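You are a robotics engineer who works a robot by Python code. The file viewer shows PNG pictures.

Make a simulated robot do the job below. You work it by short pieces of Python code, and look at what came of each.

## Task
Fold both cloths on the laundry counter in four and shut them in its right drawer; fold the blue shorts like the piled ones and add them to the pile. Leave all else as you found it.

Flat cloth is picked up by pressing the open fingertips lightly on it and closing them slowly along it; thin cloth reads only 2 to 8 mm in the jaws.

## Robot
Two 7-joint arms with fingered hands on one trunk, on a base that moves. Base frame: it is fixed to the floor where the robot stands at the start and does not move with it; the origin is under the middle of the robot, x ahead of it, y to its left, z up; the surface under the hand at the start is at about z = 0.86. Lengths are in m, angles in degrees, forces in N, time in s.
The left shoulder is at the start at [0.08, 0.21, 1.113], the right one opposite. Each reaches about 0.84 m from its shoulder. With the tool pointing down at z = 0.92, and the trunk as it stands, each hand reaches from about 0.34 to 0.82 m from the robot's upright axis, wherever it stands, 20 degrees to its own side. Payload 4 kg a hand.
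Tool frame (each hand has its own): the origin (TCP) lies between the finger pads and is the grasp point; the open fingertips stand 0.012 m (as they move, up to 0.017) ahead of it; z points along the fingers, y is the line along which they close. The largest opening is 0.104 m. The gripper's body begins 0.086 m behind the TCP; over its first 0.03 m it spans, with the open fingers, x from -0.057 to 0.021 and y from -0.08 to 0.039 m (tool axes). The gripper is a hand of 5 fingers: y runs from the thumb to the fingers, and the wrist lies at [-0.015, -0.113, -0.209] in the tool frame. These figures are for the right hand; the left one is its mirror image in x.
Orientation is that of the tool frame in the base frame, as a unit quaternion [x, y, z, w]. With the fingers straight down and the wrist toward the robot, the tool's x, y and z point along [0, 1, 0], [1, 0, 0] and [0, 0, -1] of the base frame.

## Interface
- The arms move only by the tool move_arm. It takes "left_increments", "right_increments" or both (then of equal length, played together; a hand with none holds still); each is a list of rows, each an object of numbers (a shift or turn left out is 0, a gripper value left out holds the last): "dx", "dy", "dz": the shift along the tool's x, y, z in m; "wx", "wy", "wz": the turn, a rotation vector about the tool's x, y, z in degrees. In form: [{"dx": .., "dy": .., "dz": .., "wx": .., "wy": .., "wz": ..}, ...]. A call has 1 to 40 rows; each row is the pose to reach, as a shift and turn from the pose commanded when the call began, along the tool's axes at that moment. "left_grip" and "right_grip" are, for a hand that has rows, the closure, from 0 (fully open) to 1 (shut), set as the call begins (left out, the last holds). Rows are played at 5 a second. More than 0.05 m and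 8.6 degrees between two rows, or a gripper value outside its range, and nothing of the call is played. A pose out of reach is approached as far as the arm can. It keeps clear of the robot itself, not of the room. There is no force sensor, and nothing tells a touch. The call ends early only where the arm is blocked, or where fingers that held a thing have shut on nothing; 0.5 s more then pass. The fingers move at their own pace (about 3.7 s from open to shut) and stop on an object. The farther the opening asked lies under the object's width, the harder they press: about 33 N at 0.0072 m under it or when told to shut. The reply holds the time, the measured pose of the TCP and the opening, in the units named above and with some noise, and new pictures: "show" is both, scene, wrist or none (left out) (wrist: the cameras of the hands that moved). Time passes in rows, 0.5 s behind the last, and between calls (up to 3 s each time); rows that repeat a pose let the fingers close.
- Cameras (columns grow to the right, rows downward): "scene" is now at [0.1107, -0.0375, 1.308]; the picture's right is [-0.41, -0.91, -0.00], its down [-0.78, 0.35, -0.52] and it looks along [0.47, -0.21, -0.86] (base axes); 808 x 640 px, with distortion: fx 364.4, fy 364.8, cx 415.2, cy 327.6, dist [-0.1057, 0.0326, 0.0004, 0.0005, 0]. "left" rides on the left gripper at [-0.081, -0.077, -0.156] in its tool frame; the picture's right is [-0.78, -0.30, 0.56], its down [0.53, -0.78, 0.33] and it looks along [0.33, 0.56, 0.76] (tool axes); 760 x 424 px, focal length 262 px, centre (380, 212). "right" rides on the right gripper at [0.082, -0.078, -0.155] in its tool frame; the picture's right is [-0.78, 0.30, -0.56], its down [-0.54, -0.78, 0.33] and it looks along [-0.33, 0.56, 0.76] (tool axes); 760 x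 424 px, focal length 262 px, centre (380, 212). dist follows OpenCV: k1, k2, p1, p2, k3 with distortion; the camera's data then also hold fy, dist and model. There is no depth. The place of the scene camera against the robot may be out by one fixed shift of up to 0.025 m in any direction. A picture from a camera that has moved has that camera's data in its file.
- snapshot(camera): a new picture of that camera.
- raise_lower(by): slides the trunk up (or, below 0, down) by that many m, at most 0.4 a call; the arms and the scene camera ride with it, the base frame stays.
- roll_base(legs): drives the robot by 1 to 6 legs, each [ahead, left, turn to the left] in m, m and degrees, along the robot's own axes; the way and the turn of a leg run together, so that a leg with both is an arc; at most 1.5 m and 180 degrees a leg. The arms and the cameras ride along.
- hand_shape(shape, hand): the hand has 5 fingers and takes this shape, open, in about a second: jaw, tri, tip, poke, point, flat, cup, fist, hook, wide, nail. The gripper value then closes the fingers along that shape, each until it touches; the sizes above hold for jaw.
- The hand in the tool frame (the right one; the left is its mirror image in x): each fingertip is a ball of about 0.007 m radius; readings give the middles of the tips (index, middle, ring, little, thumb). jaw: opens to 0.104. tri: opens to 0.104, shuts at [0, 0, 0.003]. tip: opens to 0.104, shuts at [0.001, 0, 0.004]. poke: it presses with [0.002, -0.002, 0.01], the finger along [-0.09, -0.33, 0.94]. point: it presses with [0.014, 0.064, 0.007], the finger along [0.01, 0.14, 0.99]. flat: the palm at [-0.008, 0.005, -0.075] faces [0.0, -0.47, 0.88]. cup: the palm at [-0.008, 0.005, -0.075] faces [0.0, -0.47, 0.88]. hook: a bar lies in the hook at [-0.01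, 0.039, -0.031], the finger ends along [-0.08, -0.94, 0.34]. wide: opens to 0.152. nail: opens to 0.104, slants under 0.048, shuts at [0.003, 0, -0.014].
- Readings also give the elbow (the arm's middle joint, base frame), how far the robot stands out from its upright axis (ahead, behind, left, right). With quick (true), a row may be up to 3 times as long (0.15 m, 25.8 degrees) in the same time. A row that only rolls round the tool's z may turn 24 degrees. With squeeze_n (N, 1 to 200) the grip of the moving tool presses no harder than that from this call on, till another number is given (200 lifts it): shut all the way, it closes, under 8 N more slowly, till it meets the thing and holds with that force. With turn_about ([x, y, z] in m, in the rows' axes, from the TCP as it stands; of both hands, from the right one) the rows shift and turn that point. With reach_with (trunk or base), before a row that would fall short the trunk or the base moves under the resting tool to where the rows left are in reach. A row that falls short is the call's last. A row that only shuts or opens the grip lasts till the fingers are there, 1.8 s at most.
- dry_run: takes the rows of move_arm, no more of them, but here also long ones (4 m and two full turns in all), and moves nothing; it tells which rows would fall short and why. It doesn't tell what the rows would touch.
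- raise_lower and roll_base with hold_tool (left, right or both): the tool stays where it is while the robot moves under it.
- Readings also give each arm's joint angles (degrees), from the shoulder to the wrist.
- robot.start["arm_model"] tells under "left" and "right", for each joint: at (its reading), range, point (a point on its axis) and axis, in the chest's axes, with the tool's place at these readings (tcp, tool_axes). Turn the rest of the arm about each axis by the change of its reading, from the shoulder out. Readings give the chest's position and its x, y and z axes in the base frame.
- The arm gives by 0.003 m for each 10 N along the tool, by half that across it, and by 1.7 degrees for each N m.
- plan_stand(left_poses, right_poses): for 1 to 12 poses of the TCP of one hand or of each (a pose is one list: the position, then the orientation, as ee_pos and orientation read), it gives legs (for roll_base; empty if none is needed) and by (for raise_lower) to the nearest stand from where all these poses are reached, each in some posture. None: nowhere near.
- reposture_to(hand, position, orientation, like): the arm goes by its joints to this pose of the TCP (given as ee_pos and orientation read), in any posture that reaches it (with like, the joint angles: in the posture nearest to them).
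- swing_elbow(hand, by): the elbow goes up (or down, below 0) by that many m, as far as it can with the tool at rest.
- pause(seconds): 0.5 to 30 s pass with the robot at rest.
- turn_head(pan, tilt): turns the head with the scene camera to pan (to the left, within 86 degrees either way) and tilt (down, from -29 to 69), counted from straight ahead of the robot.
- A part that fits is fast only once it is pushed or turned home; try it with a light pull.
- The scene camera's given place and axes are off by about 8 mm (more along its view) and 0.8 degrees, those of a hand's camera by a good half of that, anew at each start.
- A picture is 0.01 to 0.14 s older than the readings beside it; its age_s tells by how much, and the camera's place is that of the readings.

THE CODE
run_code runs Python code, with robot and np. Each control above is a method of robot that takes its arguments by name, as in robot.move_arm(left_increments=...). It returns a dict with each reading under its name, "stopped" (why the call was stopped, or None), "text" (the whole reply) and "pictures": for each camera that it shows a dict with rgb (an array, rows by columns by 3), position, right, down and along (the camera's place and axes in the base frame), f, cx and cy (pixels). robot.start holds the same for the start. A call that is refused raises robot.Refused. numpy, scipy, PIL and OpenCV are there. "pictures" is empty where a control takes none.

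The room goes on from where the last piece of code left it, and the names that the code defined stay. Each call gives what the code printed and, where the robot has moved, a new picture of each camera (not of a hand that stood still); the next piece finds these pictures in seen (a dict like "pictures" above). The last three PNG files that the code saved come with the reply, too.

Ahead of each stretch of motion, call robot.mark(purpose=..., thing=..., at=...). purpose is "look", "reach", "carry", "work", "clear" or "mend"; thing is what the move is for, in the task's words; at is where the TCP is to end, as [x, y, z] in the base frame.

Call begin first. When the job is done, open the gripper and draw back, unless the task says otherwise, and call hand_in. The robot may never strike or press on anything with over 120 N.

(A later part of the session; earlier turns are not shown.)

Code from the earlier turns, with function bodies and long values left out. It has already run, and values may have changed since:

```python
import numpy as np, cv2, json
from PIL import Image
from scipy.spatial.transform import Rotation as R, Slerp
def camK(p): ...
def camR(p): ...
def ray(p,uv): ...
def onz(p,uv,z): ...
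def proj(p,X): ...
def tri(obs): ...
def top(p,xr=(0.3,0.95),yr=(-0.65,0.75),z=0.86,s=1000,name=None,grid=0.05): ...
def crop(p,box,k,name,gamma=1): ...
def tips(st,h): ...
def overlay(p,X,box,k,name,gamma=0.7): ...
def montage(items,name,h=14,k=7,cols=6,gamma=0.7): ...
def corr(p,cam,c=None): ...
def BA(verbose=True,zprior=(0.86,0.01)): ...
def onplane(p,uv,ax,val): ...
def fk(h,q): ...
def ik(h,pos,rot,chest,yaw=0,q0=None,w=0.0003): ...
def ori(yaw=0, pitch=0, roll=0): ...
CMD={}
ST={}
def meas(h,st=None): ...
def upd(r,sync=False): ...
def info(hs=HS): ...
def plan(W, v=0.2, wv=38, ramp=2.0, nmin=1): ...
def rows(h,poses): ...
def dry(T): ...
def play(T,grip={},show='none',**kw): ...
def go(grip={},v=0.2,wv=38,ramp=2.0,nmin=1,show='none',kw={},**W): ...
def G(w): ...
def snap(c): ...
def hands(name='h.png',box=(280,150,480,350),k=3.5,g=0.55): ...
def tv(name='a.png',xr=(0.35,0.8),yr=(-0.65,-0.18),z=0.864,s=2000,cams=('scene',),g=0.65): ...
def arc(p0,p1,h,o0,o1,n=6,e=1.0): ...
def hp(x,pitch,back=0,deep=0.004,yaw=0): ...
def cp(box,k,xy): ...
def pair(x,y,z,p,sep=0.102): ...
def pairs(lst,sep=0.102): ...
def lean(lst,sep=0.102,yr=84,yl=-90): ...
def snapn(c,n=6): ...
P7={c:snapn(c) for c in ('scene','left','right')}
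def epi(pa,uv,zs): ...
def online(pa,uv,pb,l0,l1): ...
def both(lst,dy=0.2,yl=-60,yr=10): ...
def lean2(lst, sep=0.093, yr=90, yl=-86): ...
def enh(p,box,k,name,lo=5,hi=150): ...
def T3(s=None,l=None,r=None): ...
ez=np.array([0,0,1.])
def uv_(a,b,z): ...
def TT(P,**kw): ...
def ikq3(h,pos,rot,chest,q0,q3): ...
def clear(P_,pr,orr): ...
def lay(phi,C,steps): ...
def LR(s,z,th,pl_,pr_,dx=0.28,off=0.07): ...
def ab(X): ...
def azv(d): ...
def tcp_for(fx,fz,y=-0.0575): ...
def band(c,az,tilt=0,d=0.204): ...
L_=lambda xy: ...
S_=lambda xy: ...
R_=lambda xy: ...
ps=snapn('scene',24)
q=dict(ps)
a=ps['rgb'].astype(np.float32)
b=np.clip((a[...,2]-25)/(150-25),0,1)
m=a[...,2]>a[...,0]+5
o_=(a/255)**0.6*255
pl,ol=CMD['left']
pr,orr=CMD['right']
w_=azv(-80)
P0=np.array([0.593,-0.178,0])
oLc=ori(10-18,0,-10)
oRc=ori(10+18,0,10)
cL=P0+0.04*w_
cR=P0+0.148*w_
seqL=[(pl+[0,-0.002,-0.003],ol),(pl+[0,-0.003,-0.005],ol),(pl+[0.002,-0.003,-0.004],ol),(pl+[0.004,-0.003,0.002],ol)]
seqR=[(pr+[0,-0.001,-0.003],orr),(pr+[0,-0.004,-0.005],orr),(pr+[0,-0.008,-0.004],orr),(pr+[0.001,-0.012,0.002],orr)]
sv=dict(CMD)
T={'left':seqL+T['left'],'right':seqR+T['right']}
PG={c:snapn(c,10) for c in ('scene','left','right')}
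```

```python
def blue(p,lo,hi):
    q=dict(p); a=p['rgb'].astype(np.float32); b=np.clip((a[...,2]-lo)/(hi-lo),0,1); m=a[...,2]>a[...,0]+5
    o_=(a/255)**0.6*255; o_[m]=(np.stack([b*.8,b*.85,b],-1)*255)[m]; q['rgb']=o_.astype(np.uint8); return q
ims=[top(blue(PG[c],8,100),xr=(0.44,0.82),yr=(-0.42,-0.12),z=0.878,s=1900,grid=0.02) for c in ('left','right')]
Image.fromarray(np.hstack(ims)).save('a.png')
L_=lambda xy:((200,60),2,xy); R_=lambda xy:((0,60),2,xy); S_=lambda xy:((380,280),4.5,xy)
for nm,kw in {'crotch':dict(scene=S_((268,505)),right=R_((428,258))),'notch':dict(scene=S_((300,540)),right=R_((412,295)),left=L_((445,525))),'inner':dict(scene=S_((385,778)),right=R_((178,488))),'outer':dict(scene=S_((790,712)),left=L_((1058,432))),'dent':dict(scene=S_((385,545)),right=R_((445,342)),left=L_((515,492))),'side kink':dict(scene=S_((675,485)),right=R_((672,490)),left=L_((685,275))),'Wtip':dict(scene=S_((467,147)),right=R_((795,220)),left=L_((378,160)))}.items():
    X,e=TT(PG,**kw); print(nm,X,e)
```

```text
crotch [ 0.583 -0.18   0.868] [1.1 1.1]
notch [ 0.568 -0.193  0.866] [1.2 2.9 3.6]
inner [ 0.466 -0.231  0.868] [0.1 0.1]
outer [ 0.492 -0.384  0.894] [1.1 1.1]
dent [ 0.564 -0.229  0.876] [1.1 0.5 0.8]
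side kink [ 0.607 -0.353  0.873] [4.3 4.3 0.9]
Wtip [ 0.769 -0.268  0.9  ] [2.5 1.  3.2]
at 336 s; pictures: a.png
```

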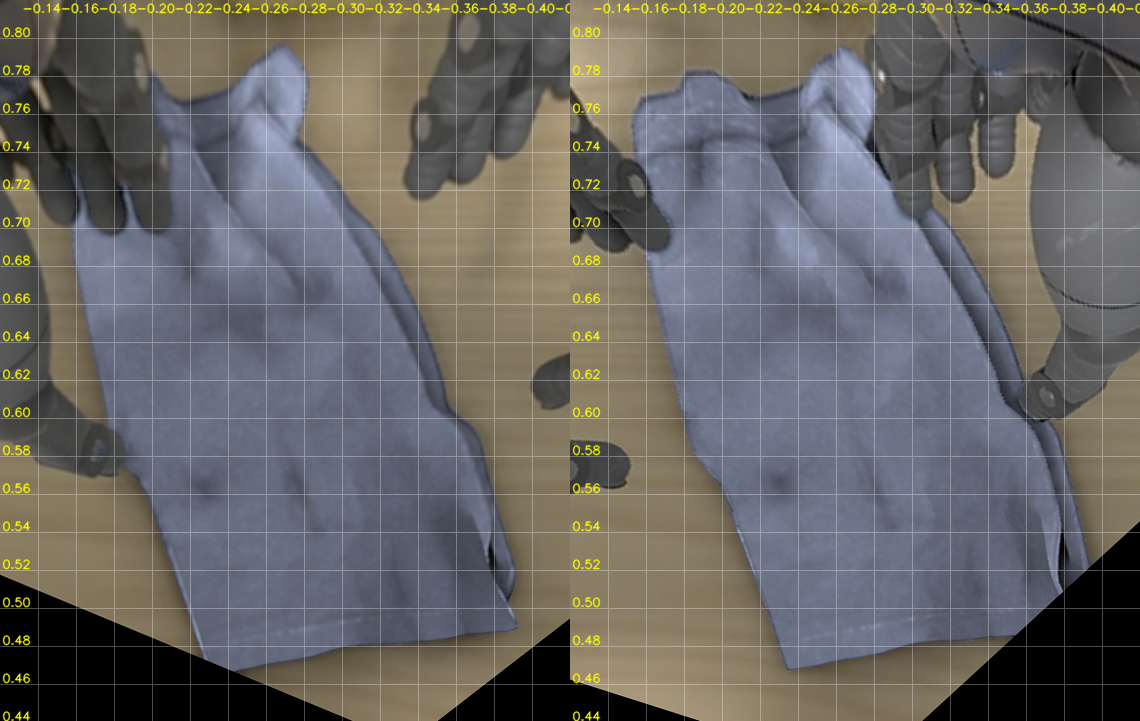

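```python
azg=9.0; a_=azv(azg); w_=azv(azg-90); P0=np.array([0.592,-0.180,0])
oLc=ori(azg-22,0,-8); oRc=ori(azg+22,0,8); wL,wR=0.039,0.146
def crease(P,az,leanv=0,z=None):
    # P: point of the crease on the centre fold (x,y,z); returns poses of both hands
    w=azv(az-90); Rr=R.from_rotvec(w*np.radians(leanv))*R.from_euler('z',az-azg,degrees=True)
    P=np.array(P,float); return (P+wL*w,Rr*oLc),(P+wR*w,Rr*oRc)
print(crease((0,0,0),9,40)[0][1].apply([0,0,1]))
def path(lst,**kw):
    c=[crease(*x) for x in lst]; return plan({'left':[a for a,b in c],'right':[b for a,b in c]},**kw)
db=np.array([-0.11,0.40,0])
T=path([(P0+0.92*ez,azg),(P0+0.875*ez,azg),(P0+1.0*ez,azg,5),(np.array([0.70,0.395,1.10])-db,4,10),(np.array([0.60,0.398,1.0])-db,4,25),(np.array([0.47,0.395,0.915])-db,4,42)],v=0.25)
d=dry(T)
```

```text
[ 0.6094 -0.0341 -0.7921]
19 rows; dry: right hand would fall short: row 14, 15, 16, 17, 18, 19 (row 14: joint 5, 7 at its end (1 is at the shoulder); short by 0.037 m and 3.0 degrees; another posture of the arm reaches the last pose; with reach_with the robot looks for a place from which the rows are in reach)
left fingertips at the last pose, as now bent (base frame): [[0.613, -0.062, 0.937], [0.618, -0.046, 0.94], [0.621, -0.031, 0.946], [0.618, -0.016, 0.959], [0.555, -0.03, 0.887]]
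right fingertips at the last pose, as now bent (base frame): [[0.616, -0.127, 0.937], [0.624, -0.142, 0.939], [0.629, -0.157, 0.944], [0.629, -0.172, 0.959], [0.564, -0.168, 0.887]]
at 336 s; pictures: scene
```

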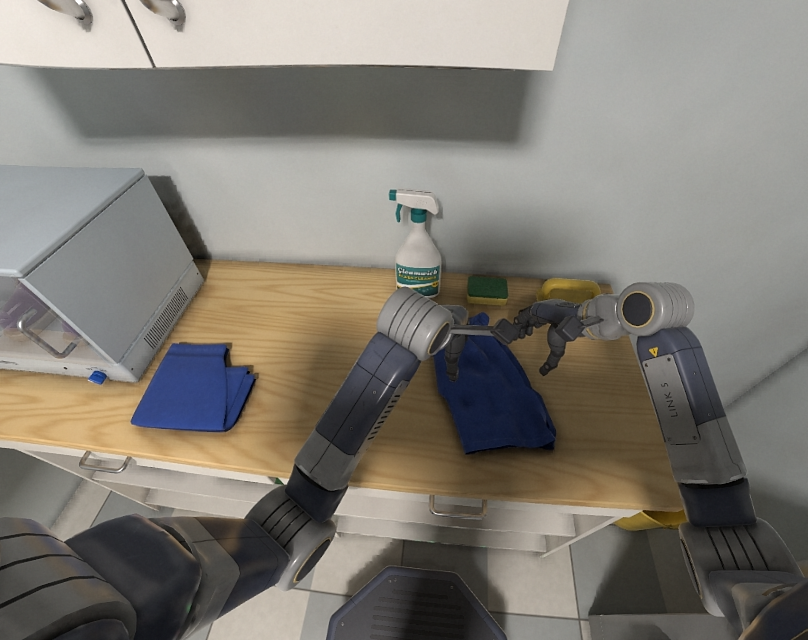

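```python
ch=np.array(ST['chest position'])
q=np.array(ST['right_joint angles'])
for q3 in (-60,-75,-90,-105,-115):
    q,e,P_=ikq3('right',*CMD['right'],ch,q,q3); print(q.round(),round(e,4),P_[3].round(2))
print('path')
for p,o_ in T['right'][::2]+T['right'][-1:]:
    q,e,P_=ikq3('right',p,o_,ch,q,-110); print(q.round(),round(e,4),P_[3].round(2))
print('flipped')
q=np.array([44,38,-52,92,48,-79,-8.])
for p,o_ in T['right'][::3]+T['right'][-1:]:
    q,e,P_=ikq3('right',p,o_,ch,q,-45); print(q.round(),round(e,4),P_[3].round(2))
q0_=np.array(ST['right_joint angles']); q1_=ikq3('right',*CMD['right'],ch,np.array([44,38,-52,92,48,-79,-8.]),-52)[0]
for t in np.linspace(0,1,9): print(t,(fk('right',q0_+(q1_-q0_)*t)[0]+ch).round(3))
```

```text
[  42.   36.  -47.   92. -134.   81.  170.] 0.0003 [ 0.29 -0.5   1.03]
[  42.   36.  -48.   92. -134.   80.  170.] 0.0005 [ 0.29 -0.5   1.03]
[  43.   36.  -49.   92. -133.   80.  170.] 0.0008 [ 0.28 -0.5   1.03]
[  43.   36.  -49.   92. -133.   80.  170.] 0.0011 [ 0.28 -0.51  1.03]
[  44.   36.  -50.   92. -133.   79.  170.] 0.0013 [ 0.28 -0.51  1.03]
path
[  45.   36.  -54.   91. -132.   77.  170.] 0.0011 [ 0.28 -0.51  1.03]
[  55.   41.  -79.   83. -126.   56.  170.] 0.0005 [ 0.27 -0.55  1.05]
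[  49.   37.  -58.   96. -132.   74.  170.] 0.001 [ 0.27 -0.52  1.04]
[  22.   40.  -28.   93. -143.   86.  170.] 0.0013 [ 0.34 -0.45  1.04]
[   2.   51.  -14.   75. -152.   82.  170.] 0.0011 [ 0.39 -0.39  1.08]
[  -8.   65.  -10.   51. -157.   71.  170.] 0.0014 [ 0.43 -0.35  1.14]
[ -11.   53.   -8.   61. -162.   62.  170.] 0.0024 [ 0.4  -0.34  1.09]
[  -5.   30.  -18.   81. -162.   49.  170.] 0.0049 [ 0.31 -0.37  1.01]
[  20.    6.  -44.   93. -162.   25.  162.] 0.0083 [ 0.19 -0.4   0.98]
[  59.  -22.  -68.   95. -149.   18.  118.] 0.0008 [ 0.1  -0.29  1.01]
[  59.  -22.  -68.   95. -148.   18.  117.] 0.0008 [ 0.1  -0.29  1.01]
flipped
[ 40.  33. -45.  91.  43. -80. -12.] 0.0 [ 0.28 -0.49  1.02]
[ 40.  27. -45.  90.  40. -75. -19.] 0.0 [ 0.26 -0.47  1.01]
[ 32.  45. -45.  93.  45. -80.  -2.] 0.0 [ 0.34 -0.5   1.06]
[ 13.  65. -45.  65.  46. -69.   5.] 0.0 [ 0.43 -0.45  1.14]
[  5.  60. -45.  62.  33. -55.  10.] 0.0 [ 0.43 -0.42  1.12]
[ 12.  22. -45.  89.   1. -40.  11.] 0.0 [ 0.27 -0.41  1.  ]
[ 19.  -7. -45.  95. -13. -15.   0.] 0.0 [ 0.12 -0.38  0.99]
[ 19.  -7. -45.  95. -13. -15.   0.] 0.0 [ 0.12 -0.38  0.99]
0.0 [ 0.618 -0.333  0.974]
0.125 [ 0.653 -0.263  1.05 ]
0.25 [ 0.685 -0.243  1.148]
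0.375 [ 0.721 -0.282  1.224]
0.5 [ 0.758 -0.353  1.24 ]
0.625 [ 0.78  -0.413  1.189]
0.75 [ 0.768 -0.425  1.096]
0.875 [ 0.711 -0.39   1.011]
1.0 [ 0.619 -0.336  0.97 ]
at 336 s; pictures: none, as the robot has not moved
```

```python
import inspect
print(CMD)
info(['left','right'])
p=snap('scene')
from PIL import Image
Image.fromarray(p['rgb']).save('s.png')
```

```text
{'left': (array([ 0.5999, -0.2054,  0.97  ]), Rotation.from_matrix(array([[ 0.1371,  0.9903, -0.0242],
                            [ 0.9752, -0.1392, -0.172 ],
                            [-0.1736, -0.    , -0.9848]]))), 'right': (array([ 0.6187, -0.3358,  0.97  ]), Rotation.from_matrix(array([[-0.4623,  0.8829, -0.0815],
                            [ 0.8695,  0.4695,  0.1533],
                            [ 0.1736, -0.    , -0.9848]])))}
left [ 0.599  -0.2049  0.9712] dev mm [-0.9  0.5  1.2] ang 0.3 w 0.0685 q [-21.2, 26.7, -10.1, 94.3, -2.7, -82.8, 27.1] elb [0.283, 0.0, 1.006]
   tips [[-5.6, 41.4, 4.0], [11.4, 40.9, 2.7], [26.9, 41.7, 0.0], [0.7, -42.8, 3.0]] z [0.9684 0.9667 0.9667 0.9769 0.968 ]
right [ 0.618  -0.3359  0.9711] dev mm [-0.7 -0.1  1.1] ang 0.2 w 0.0675 q [44.2, 37.9, -52.1, 92.2, -132.1, 79.1, 172.3] elb [0.284, -0.514, 1.038]
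   tips [[6.1, 40.6, 4.0], [-11.5, 41.1, 4.1], [-27.1, 41.5, 1.0], [0.0, -42.3, 3.4]] z [0.9682 0.9651 0.9654 0.976  0.9677]
t 335.7 stopped None base [0.0921, -0.1693, 0.1] chest [0.0948, -0.1715, 1.2824]
at 336 s; pictures: s.png
```

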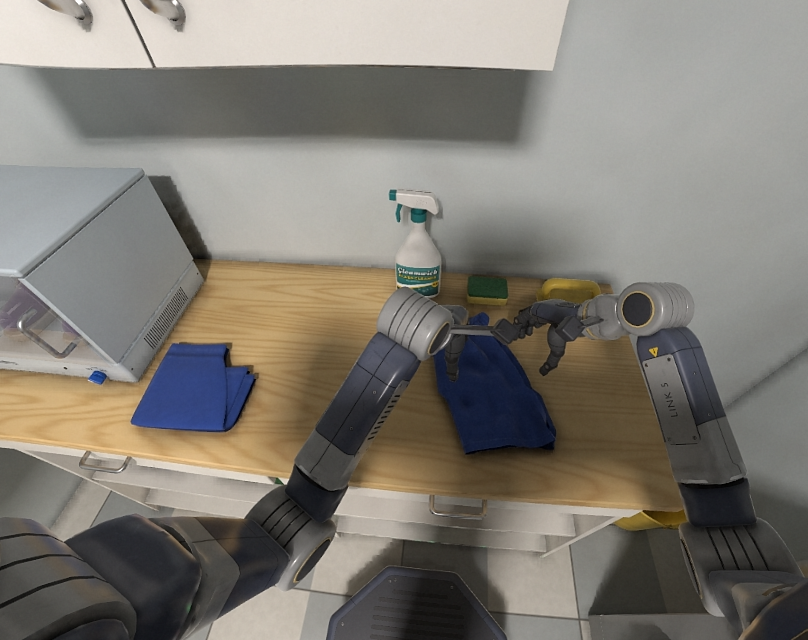

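```python
pos,rot=CMD['right']
robot.mark(purpose='reach',thing='blue shorts',at=[float(v) for v in pos])
try:
    r=robot.reposture_to(hand='right',position=[float(v) for v in pos],orientation=[float(v) for v in rot.as_quat()],like=[40,33,-45,91,43,-80,-12])
    print(r['text'])
    upd(r,sync=True)
    info()
except robot.Refused as e:
    print('REFUSED',e)
```

```text
time: 341.8
left_ee_pos: [0.5994, -0.2046, 0.9713]
left_orientation: [0.751, 0.655, -0.064, 0.058]
left_width: 0.0685
left_shape: jaw
left_fingertips: [[-0.0056, 0.0414, 0.004], [0.0114, 0.0409, 0.0027], [0.0269, 0.0417, 0.0], [0.0432, 0.0423, -0.0132], [0.0007, -0.0428, 0.003]]
left_joint angles: [-21.2, 26.8, -10.1, 94.2, -2.6, -82.8, 27.1]
left_elbow: [0.283, 0.0, 1.006]
right_ee_pos: [0.6187, -0.336, 0.9698]
right_orientation: [0.513, 0.854, 0.045, -0.072]
right_width: 0.0676
right_shape: jaw
right_fingertips: [[0.0061, 0.0406, 0.004], [-0.0115, 0.0411, 0.0041], [-0.0271, 0.0415, 0.001], [-0.0432, 0.0443, -0.0126], [0.0, -0.0423, 0.0034]]
right_joint angles: [38.4, 33.9, -42.5, 92.2, 43.2, -82.4, -11.4]
right_elbow: [0.283, -0.488, 1.025]
trunk travel left (down, up): [-0.658, 0.182]
robot x, y, heading: [0.0921, -0.1693, 0.1]
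stands out: [0.6, 0.27, 0.29, 0.38]
chest position: [0.0948, -0.1712, 1.2825]
chest axes: [[1.0, -0.0044, -0.0025], [0.0044, 1.0, 0.0007], [0.0025, -0.0008, 1.0]]
head pan, tilt: [4.9, 50.0]
left [ 0.5994 -0.2046  0.9713] dev mm [0. 0. 0.] ang 0.0 w 0.0685 q [-21.2, 26.8, -10.1, 94.2, -2.6, -82.8, 27.1] elb [0.283, 0.0, 1.006]
   tips [[-5.6, 41.4, 4.0], [11.4, 40.9, 2.7], [26.9, 41.7, 0.0], [0.7, -42.8, 3.0]] z [0.9685 0.9668 0.9668 0.977  0.9681]
right [ 0.6187 -0.336   0.9698] dev mm [0. 0. 0.] ang 0.0 w 0.0676 q [38.4, 33.9, -42.5, 92.2, 43.2, -82.4, -11.4] elb [0.283, -0.488, 1.025]
   tips [[6.1, 40.6, 4.0], [-11.5, 41.1, 4.1], [-27.1, 41.5, 1.0], [0.0, -42.3, 3.4]] z [0.967  0.9639 0.9644 0.975  0.9663]
t 341.8 stopped None base [0.0921, -0.1693, 0.1] chest [0.0948, -0.1712, 1.2825]
at 342 s; pictures: scene
```

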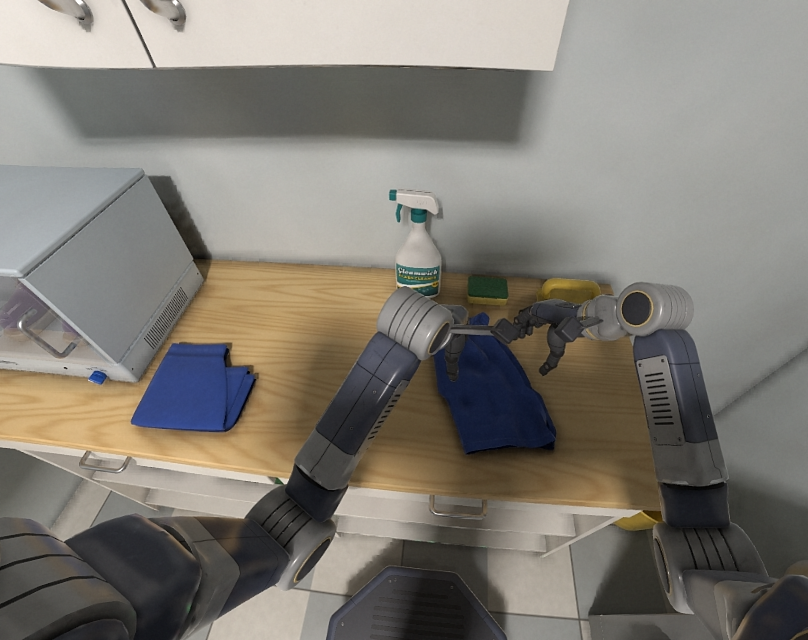

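```python
P0=np.array([0.592,-0.180,0.877])
print(crease(P0,9))
print(wL,wR)
db=np.array([-0.11,0.40,0])
L=[(P0,9,0),(np.array([0.60,-0.17,1.08]),6,5),(np.array([0.69,0.395,1.09])-db,4,10),(np.array([0.60,0.398,1.0])-db,4,25),(np.array([0.46,0.395,0.915])-db,4,42)]
T=path(L)
print({h:len(T[h]) for h in T} if isinstance(T,dict) else type(T))
d=dry(T); print(d['text'])
pl=snap('left'); pr=snap('right')
Image.fromarray(pl['rgb']).resize((1520,848),Image.LANCZOS).save('l.png')
Image.fromarray(pr['rgb']).resize((1520,848),Image.LANCZOS).save('r.png')
ps=snap('scene')
top(ps,xr=(0.38,0.85),yr=(-0.5,0.55),z=0.88,s=1300,name='t.png')
```

```text
((array([ 0.5981, -0.2185,  0.877 ]), Rotation.from_matrix(array([[ 0.2228,  0.9744, -0.0313],
                            [ 0.9649, -0.225 , -0.1356],
                            [-0.1392,  0.    , -0.9903]]))), (array([ 0.6148, -0.3242,  0.877 ]), Rotation.from_matrix(array([[-0.51  ,  0.8572, -0.0717],
                            [ 0.8488,  0.515 ,  0.1193],
                            [ 0.1392, -0.    , -0.9903]]))))
0.039 0.146
{'left': 24, 'right': 24}
24 rows; dry: every row is in reach
left fingertips at the last pose, as now bent (base frame): [[0.604, -0.063, 0.936], [0.609, -0.047, 0.938], [0.612, -0.032, 0.944], [0.609, -0.016, 0.957], [0.546, -0.031, 0.886]]
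right fingertips at the last pose, as now bent (base frame): [[0.607, -0.127, 0.937], [0.614, -0.142, 0.94], [0.619, -0.157, 0.944], [0.62, -0.172, 0.959], [0.554, -0.167, 0.888]]
every row is in reach
left fingertips at the last pose, as now bent (base frame): [[0.604, -0.063, 0.936], [0.609, -0.047, 0.938], [0.612, -0.032, 0.944], [0.609, -0.016, 0.957], [0.546, -0.031, 0.886]]
right fingertips at the last pose, as now bent (base frame): [[0.607, -0.127, 0.937], [0.614, -0.142, 0.94], [0.619, -0.157, 0.944], [0.62, -0.172, 0.959], [0.554, -0.167, 0.888]]
at 342 s; pictures: scene, l.png, r.png, t.png
```

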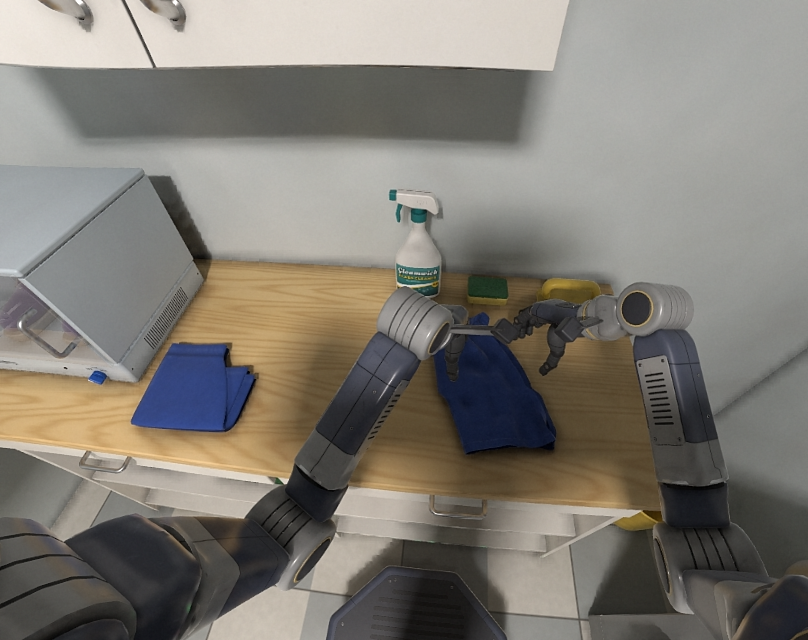

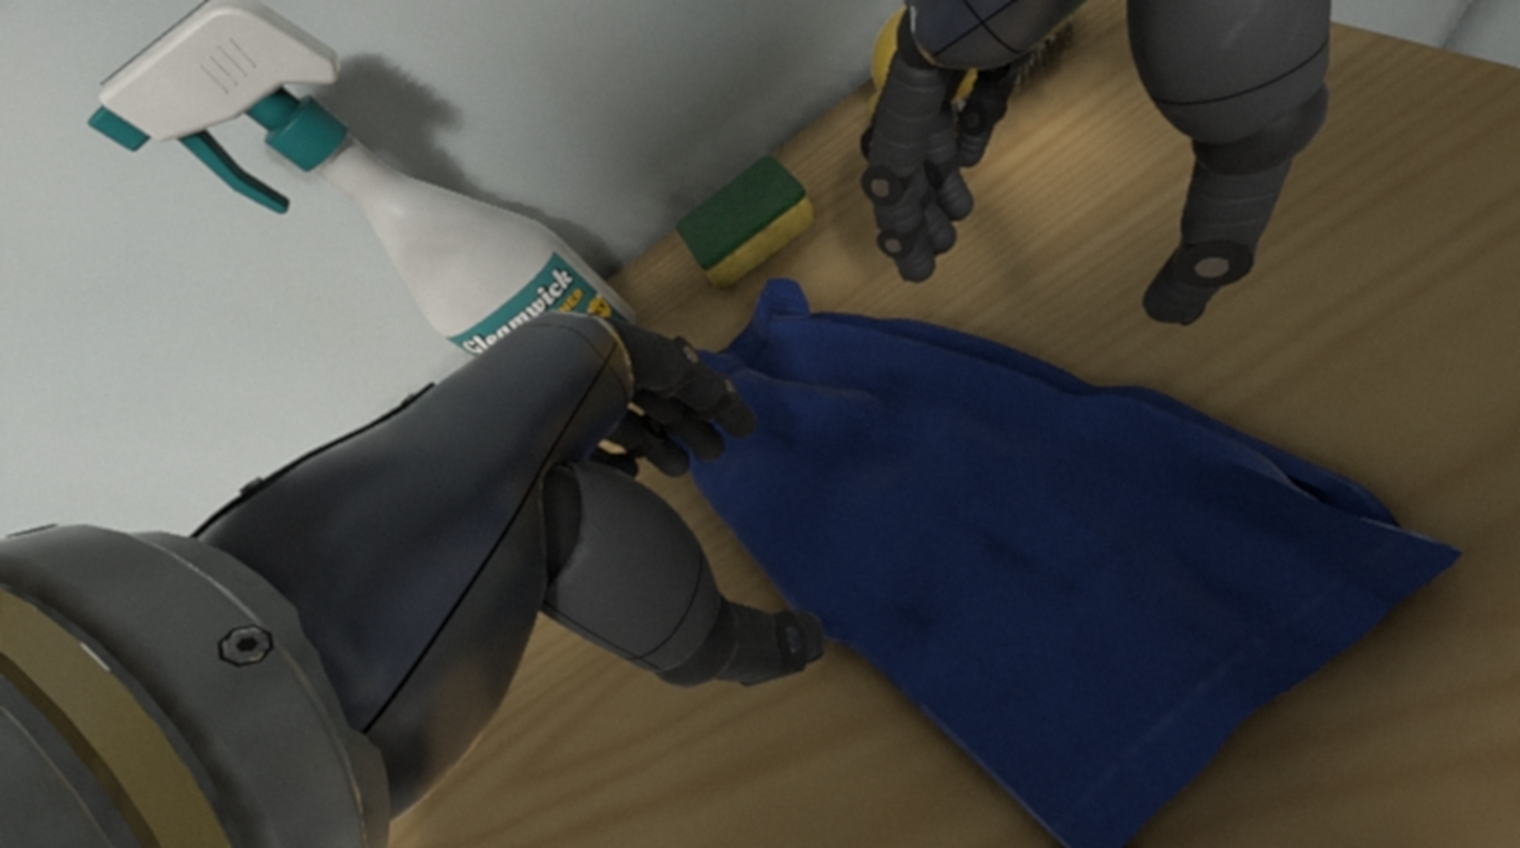

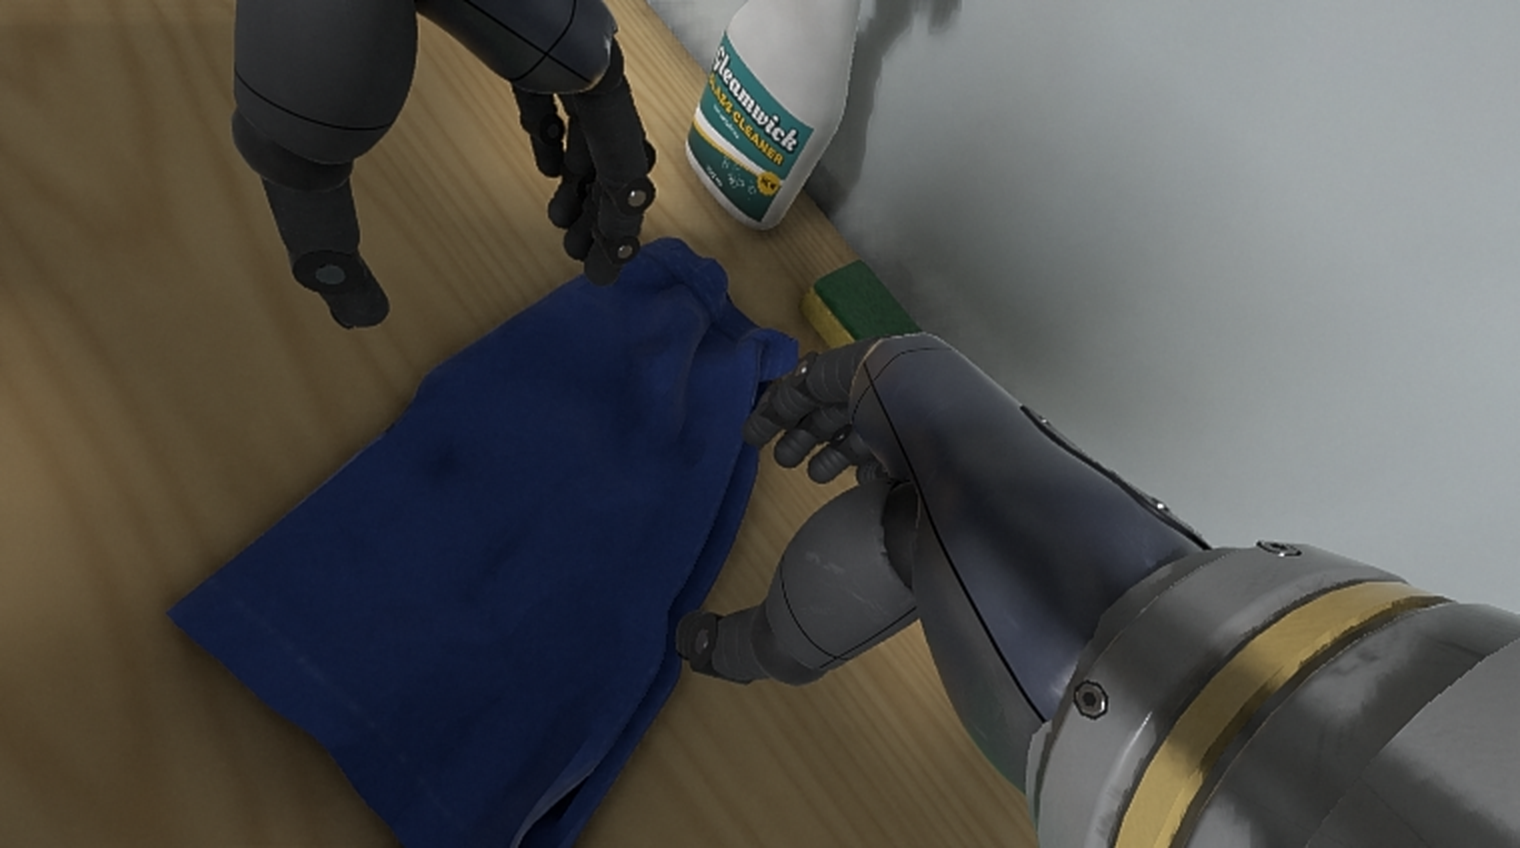

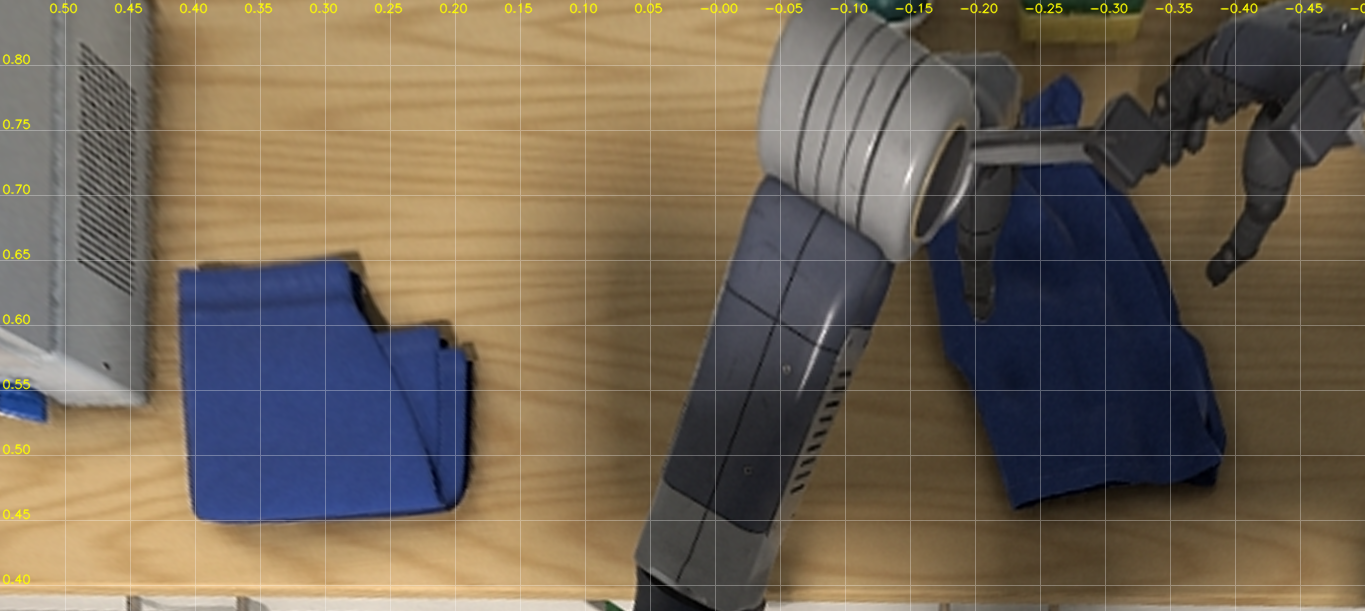

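```python
(a,ra),(b,rb)=crease(np.array([0.592,-0.180,0.877]),9)
robot.mark(purpose='reach',thing='blue shorts',at=[float(v) for v in a])
T=path([(np.array([0.592,-0.180,0.905]),9,0),(np.array([0.592,-0.180,0.877]),9,0)],v=0.1)
print(dry(T)['text'][:60])
r=play(T)
info()
pl=snap('left'); pr=snap('right')
Image.fromarray(pl['rgb']).resize((1520,848),Image.LANCZOS).save('l.png')
Image.fromarray(pr['rgb']).resize((1520,848),Image.LANCZOS).save('r.png')
```

```text
7 rows; dry: every row is in reach
left fingertips at the last pose, as now bent (base frame): [[0.637, -0.234, 0.873], [0.641, -0.218, 0.871], [0.645, -0.202, 0.873], [0.65, -0.185, 0.883], [0.557, -0.21, 0.874]]
right fingertips at the last pose, as now bent (base frame): [[0.646, -0.297, 0.874], [0.655, -0.311, 0.872], [0.663, -0.325, 0.872], [0.675, -0.339, 0.884], [0.578, -0.345, 0.874]]
every row is in reach
left fingertips at the last pose, as n
left [ 0.5976 -0.2184  0.8774] dev mm [-0.5  0.1  0.4] ang 0.3 w 0.0685 q [-21.3, 21.0, -11.7, 82.7, -2.3, -66.2, 23.7] elb [0.257, 0.01, 0.996]
   tips [[-5.6, 41.4, 4.0], [11.4, 40.9, 2.7], [26.9, 41.7, 0.0], [0.7, -42.8, 3.0]] z [0.874  0.8729 0.8735 0.8843 0.8746]
right [ 0.6142 -0.3233  0.8775] dev mm [-0.6  0.9  0.5] ang 0.5 w 0.0676 q [39.4, 25.8, -46.9, 83.7, 40.1, -70.0, -21.8] elb [0.252, -0.467, 1.007]
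   tips [[6.1, 40.6, 4.0], [-11.5, 41.1, 4.1], [-26.7, 41.8, -0.5], [0.0, -42.3, 3.4]] z [0.8742 0.8716 0.8739 0.8834 0.8743]
t 343.6 stopped None base [0.0921, -0.1693, 0.1] chest [0.0943, -0.171, 1.2828]
at 344 s; pictures: scene, right, left, l.png, r.png
```

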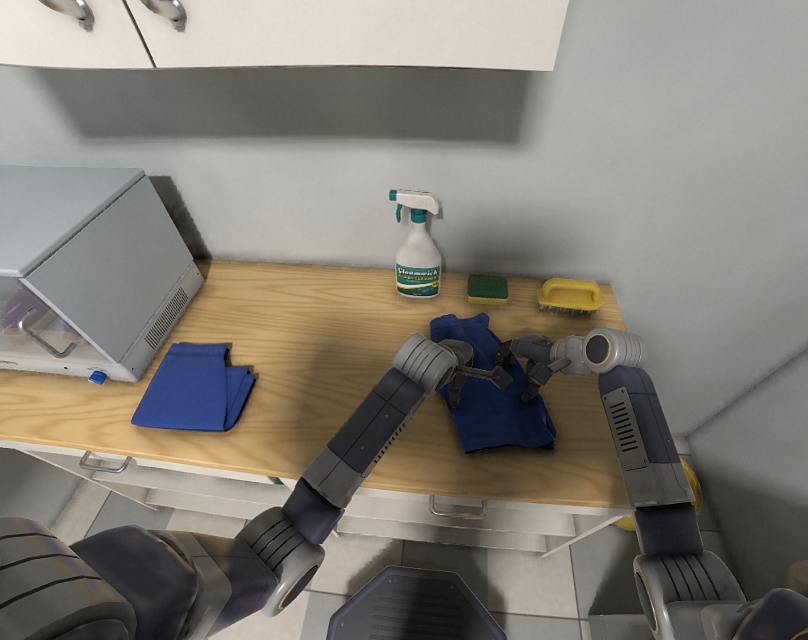

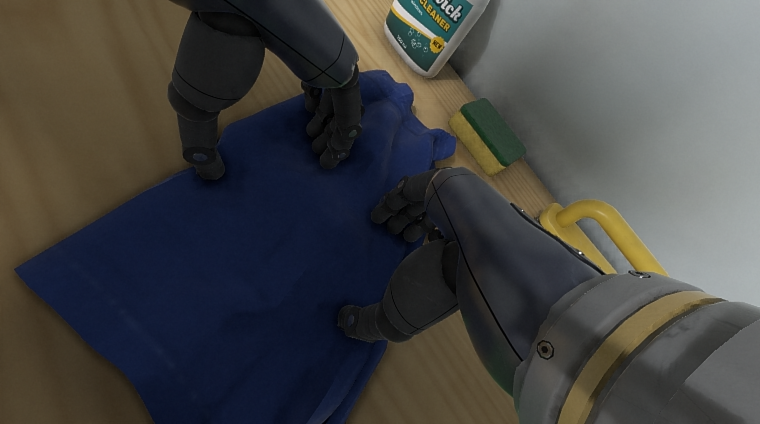

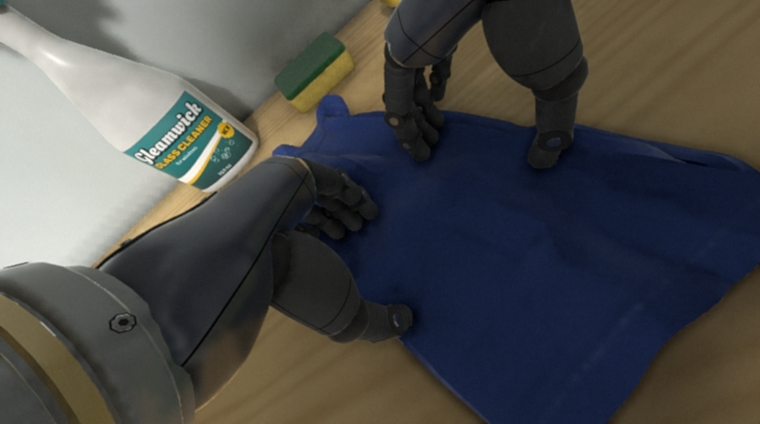

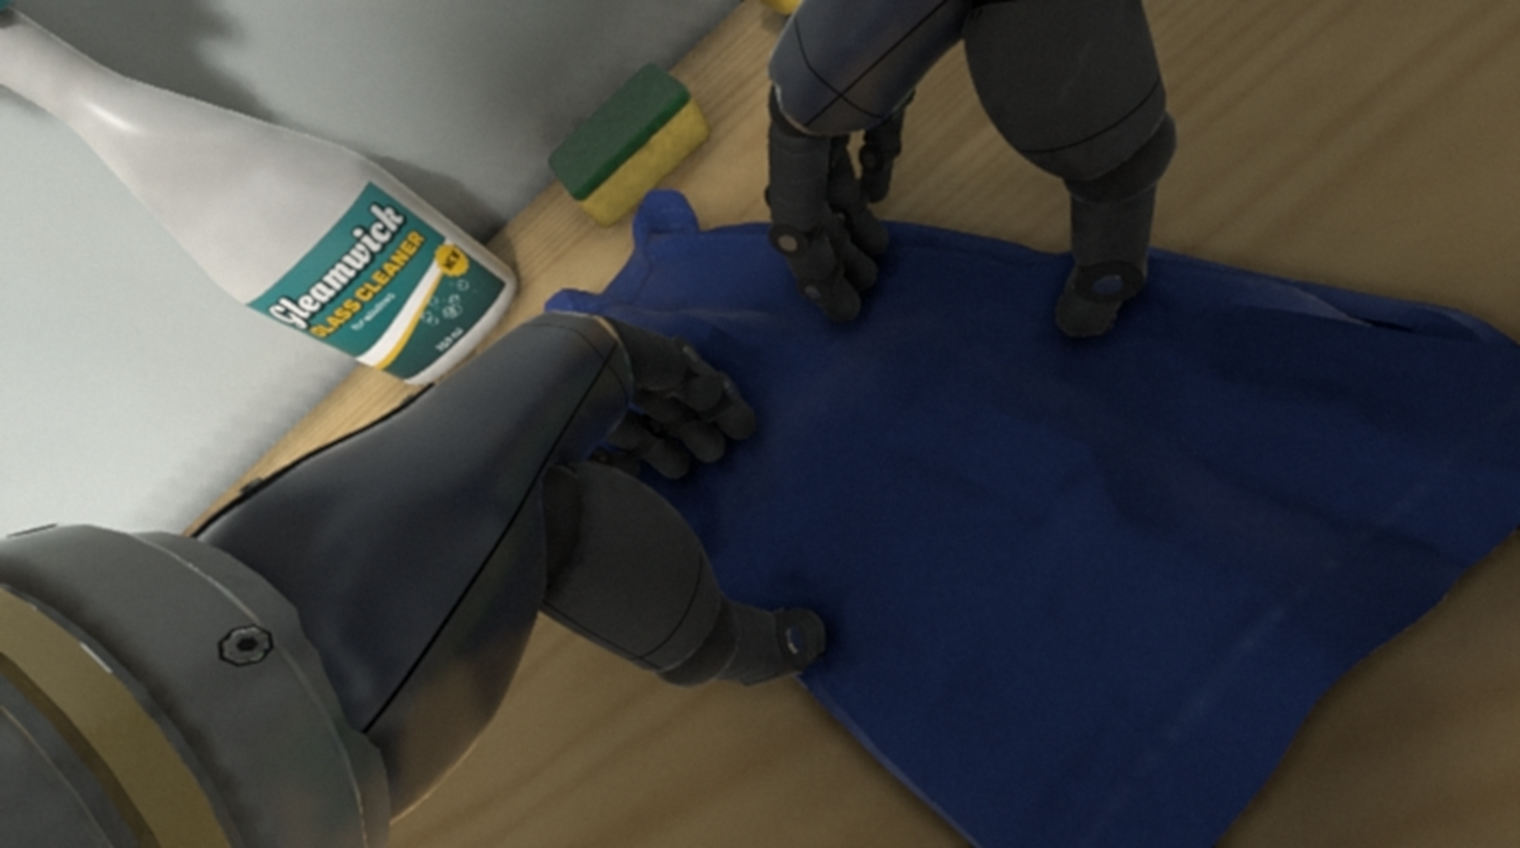

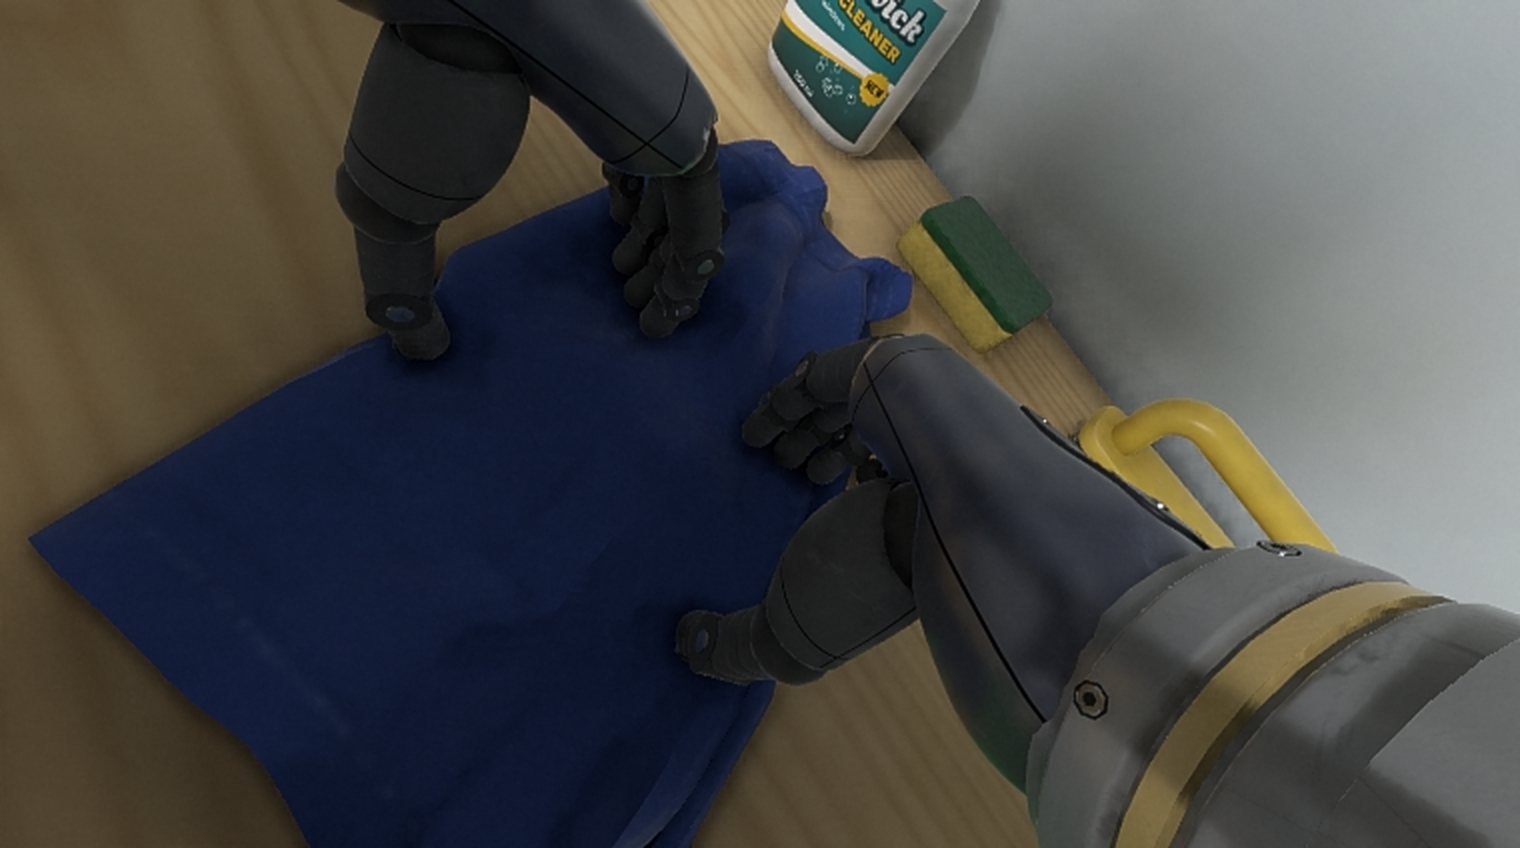

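```python
(a,ra),(b,rb)=crease(np.array([0.592,-0.180,0.872]),9)
robot.mark(purpose='work',thing='blue shorts',at=[float(v) for v in a])
r=go(left=[(a,ra)],right=[(b,rb)],v=0.03,nmin=1)
info()
```

```text
left [ 0.5981 -0.2184  0.8757] dev mm [-0.   0.1  3.7] ang 0.3 w 0.0659 q [-21.3, 20.7, -11.7, 82.4, -2.5, -65.2, 23.8] elb [0.256, 0.011, 0.995]
   tips [[-5.6, 41.4, 4.0], [11.4, 40.9, 2.7], [26.9, 41.7, 0.0], [0.4, -40.6, 2.9]] z [0.8727 0.8716 0.8722 0.883  0.8726]
right [ 0.6146 -0.3235  0.8753] dev mm [-0.2  0.7  3.3] ang 0.3 w 0.0676 q [39.5, 25.5, -46.9, 83.2, 40.2, -69.2, -22.5] elb [0.251, -0.466, 1.006]
   tips [[6.1, 40.6, 4.0], [-11.5, 41.1, 4.1], [-26.7, 41.8, -0.5], [0.0, -42.3, 3.4]] z [0.8724 0.8697 0.8721 0.8817 0.8718]
t 344.7 stopped None base [0.092, -0.1693, 0.2] chest [0.0929, -0.1707, 1.2829]
at 345 s; pictures: scene
```

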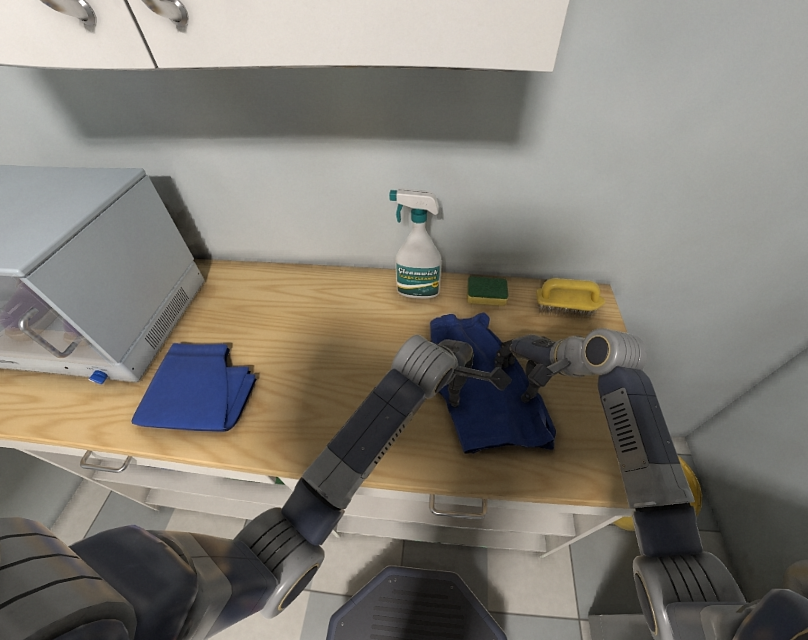

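```python
r=go(left=[(a,ra)],right=[(b,rb)],grip={'left':1.0,'right':1.0},nmin=13)
info()
pl=snap('left'); pr=snap('right')
Image.fromarray(pl['rgb']).resize((1520,848),Image.LANCZOS).save('l.png')
Image.fromarray(pr['rgb']).resize((1520,848),Image.LANCZOS).save('r.png')
```

```text
left [ 0.5987 -0.2204  0.8763] dev mm [ 0.6 -1.9  4.3] ang 0.4 w 0.0 q [-21.4, 20.9, -11.7, 82.2, -2.2, -65.1, 23.7] elb [0.257, 0.01, 0.996]
   tips [[-6.3, 8.5, 6.4], [11.2, 11.1, 3.2], [27.4, 3.5, 1.1], [-0.4, -4.2, 2.9]] z [0.8709 0.8716 0.8714 0.8823 0.8735]
right [ 0.6138 -0.3221  0.8754] dev mm [-1.   2.1  3.4] ang 0.5 w 0.0027 q [39.2, 25.6, -46.9, 83.2, 40.3, -69.4, -22.1] elb [0.252, -0.466, 1.006]
   tips [[6.9, 8.1, 6.5], [-10.8, 15.8, 1.4], [-27.6, 5.0, 0.2], [0.1, -4.7, 1.0]] z [0.87   0.8724 0.8711 0.8811 0.8744]
t 350.4 stopped None base [0.0921, -0.1693, 0.1] chest [0.0929, -0.1711, 1.2828]
at 351 s; pictures: scene, right, left, l.png, r.png
```

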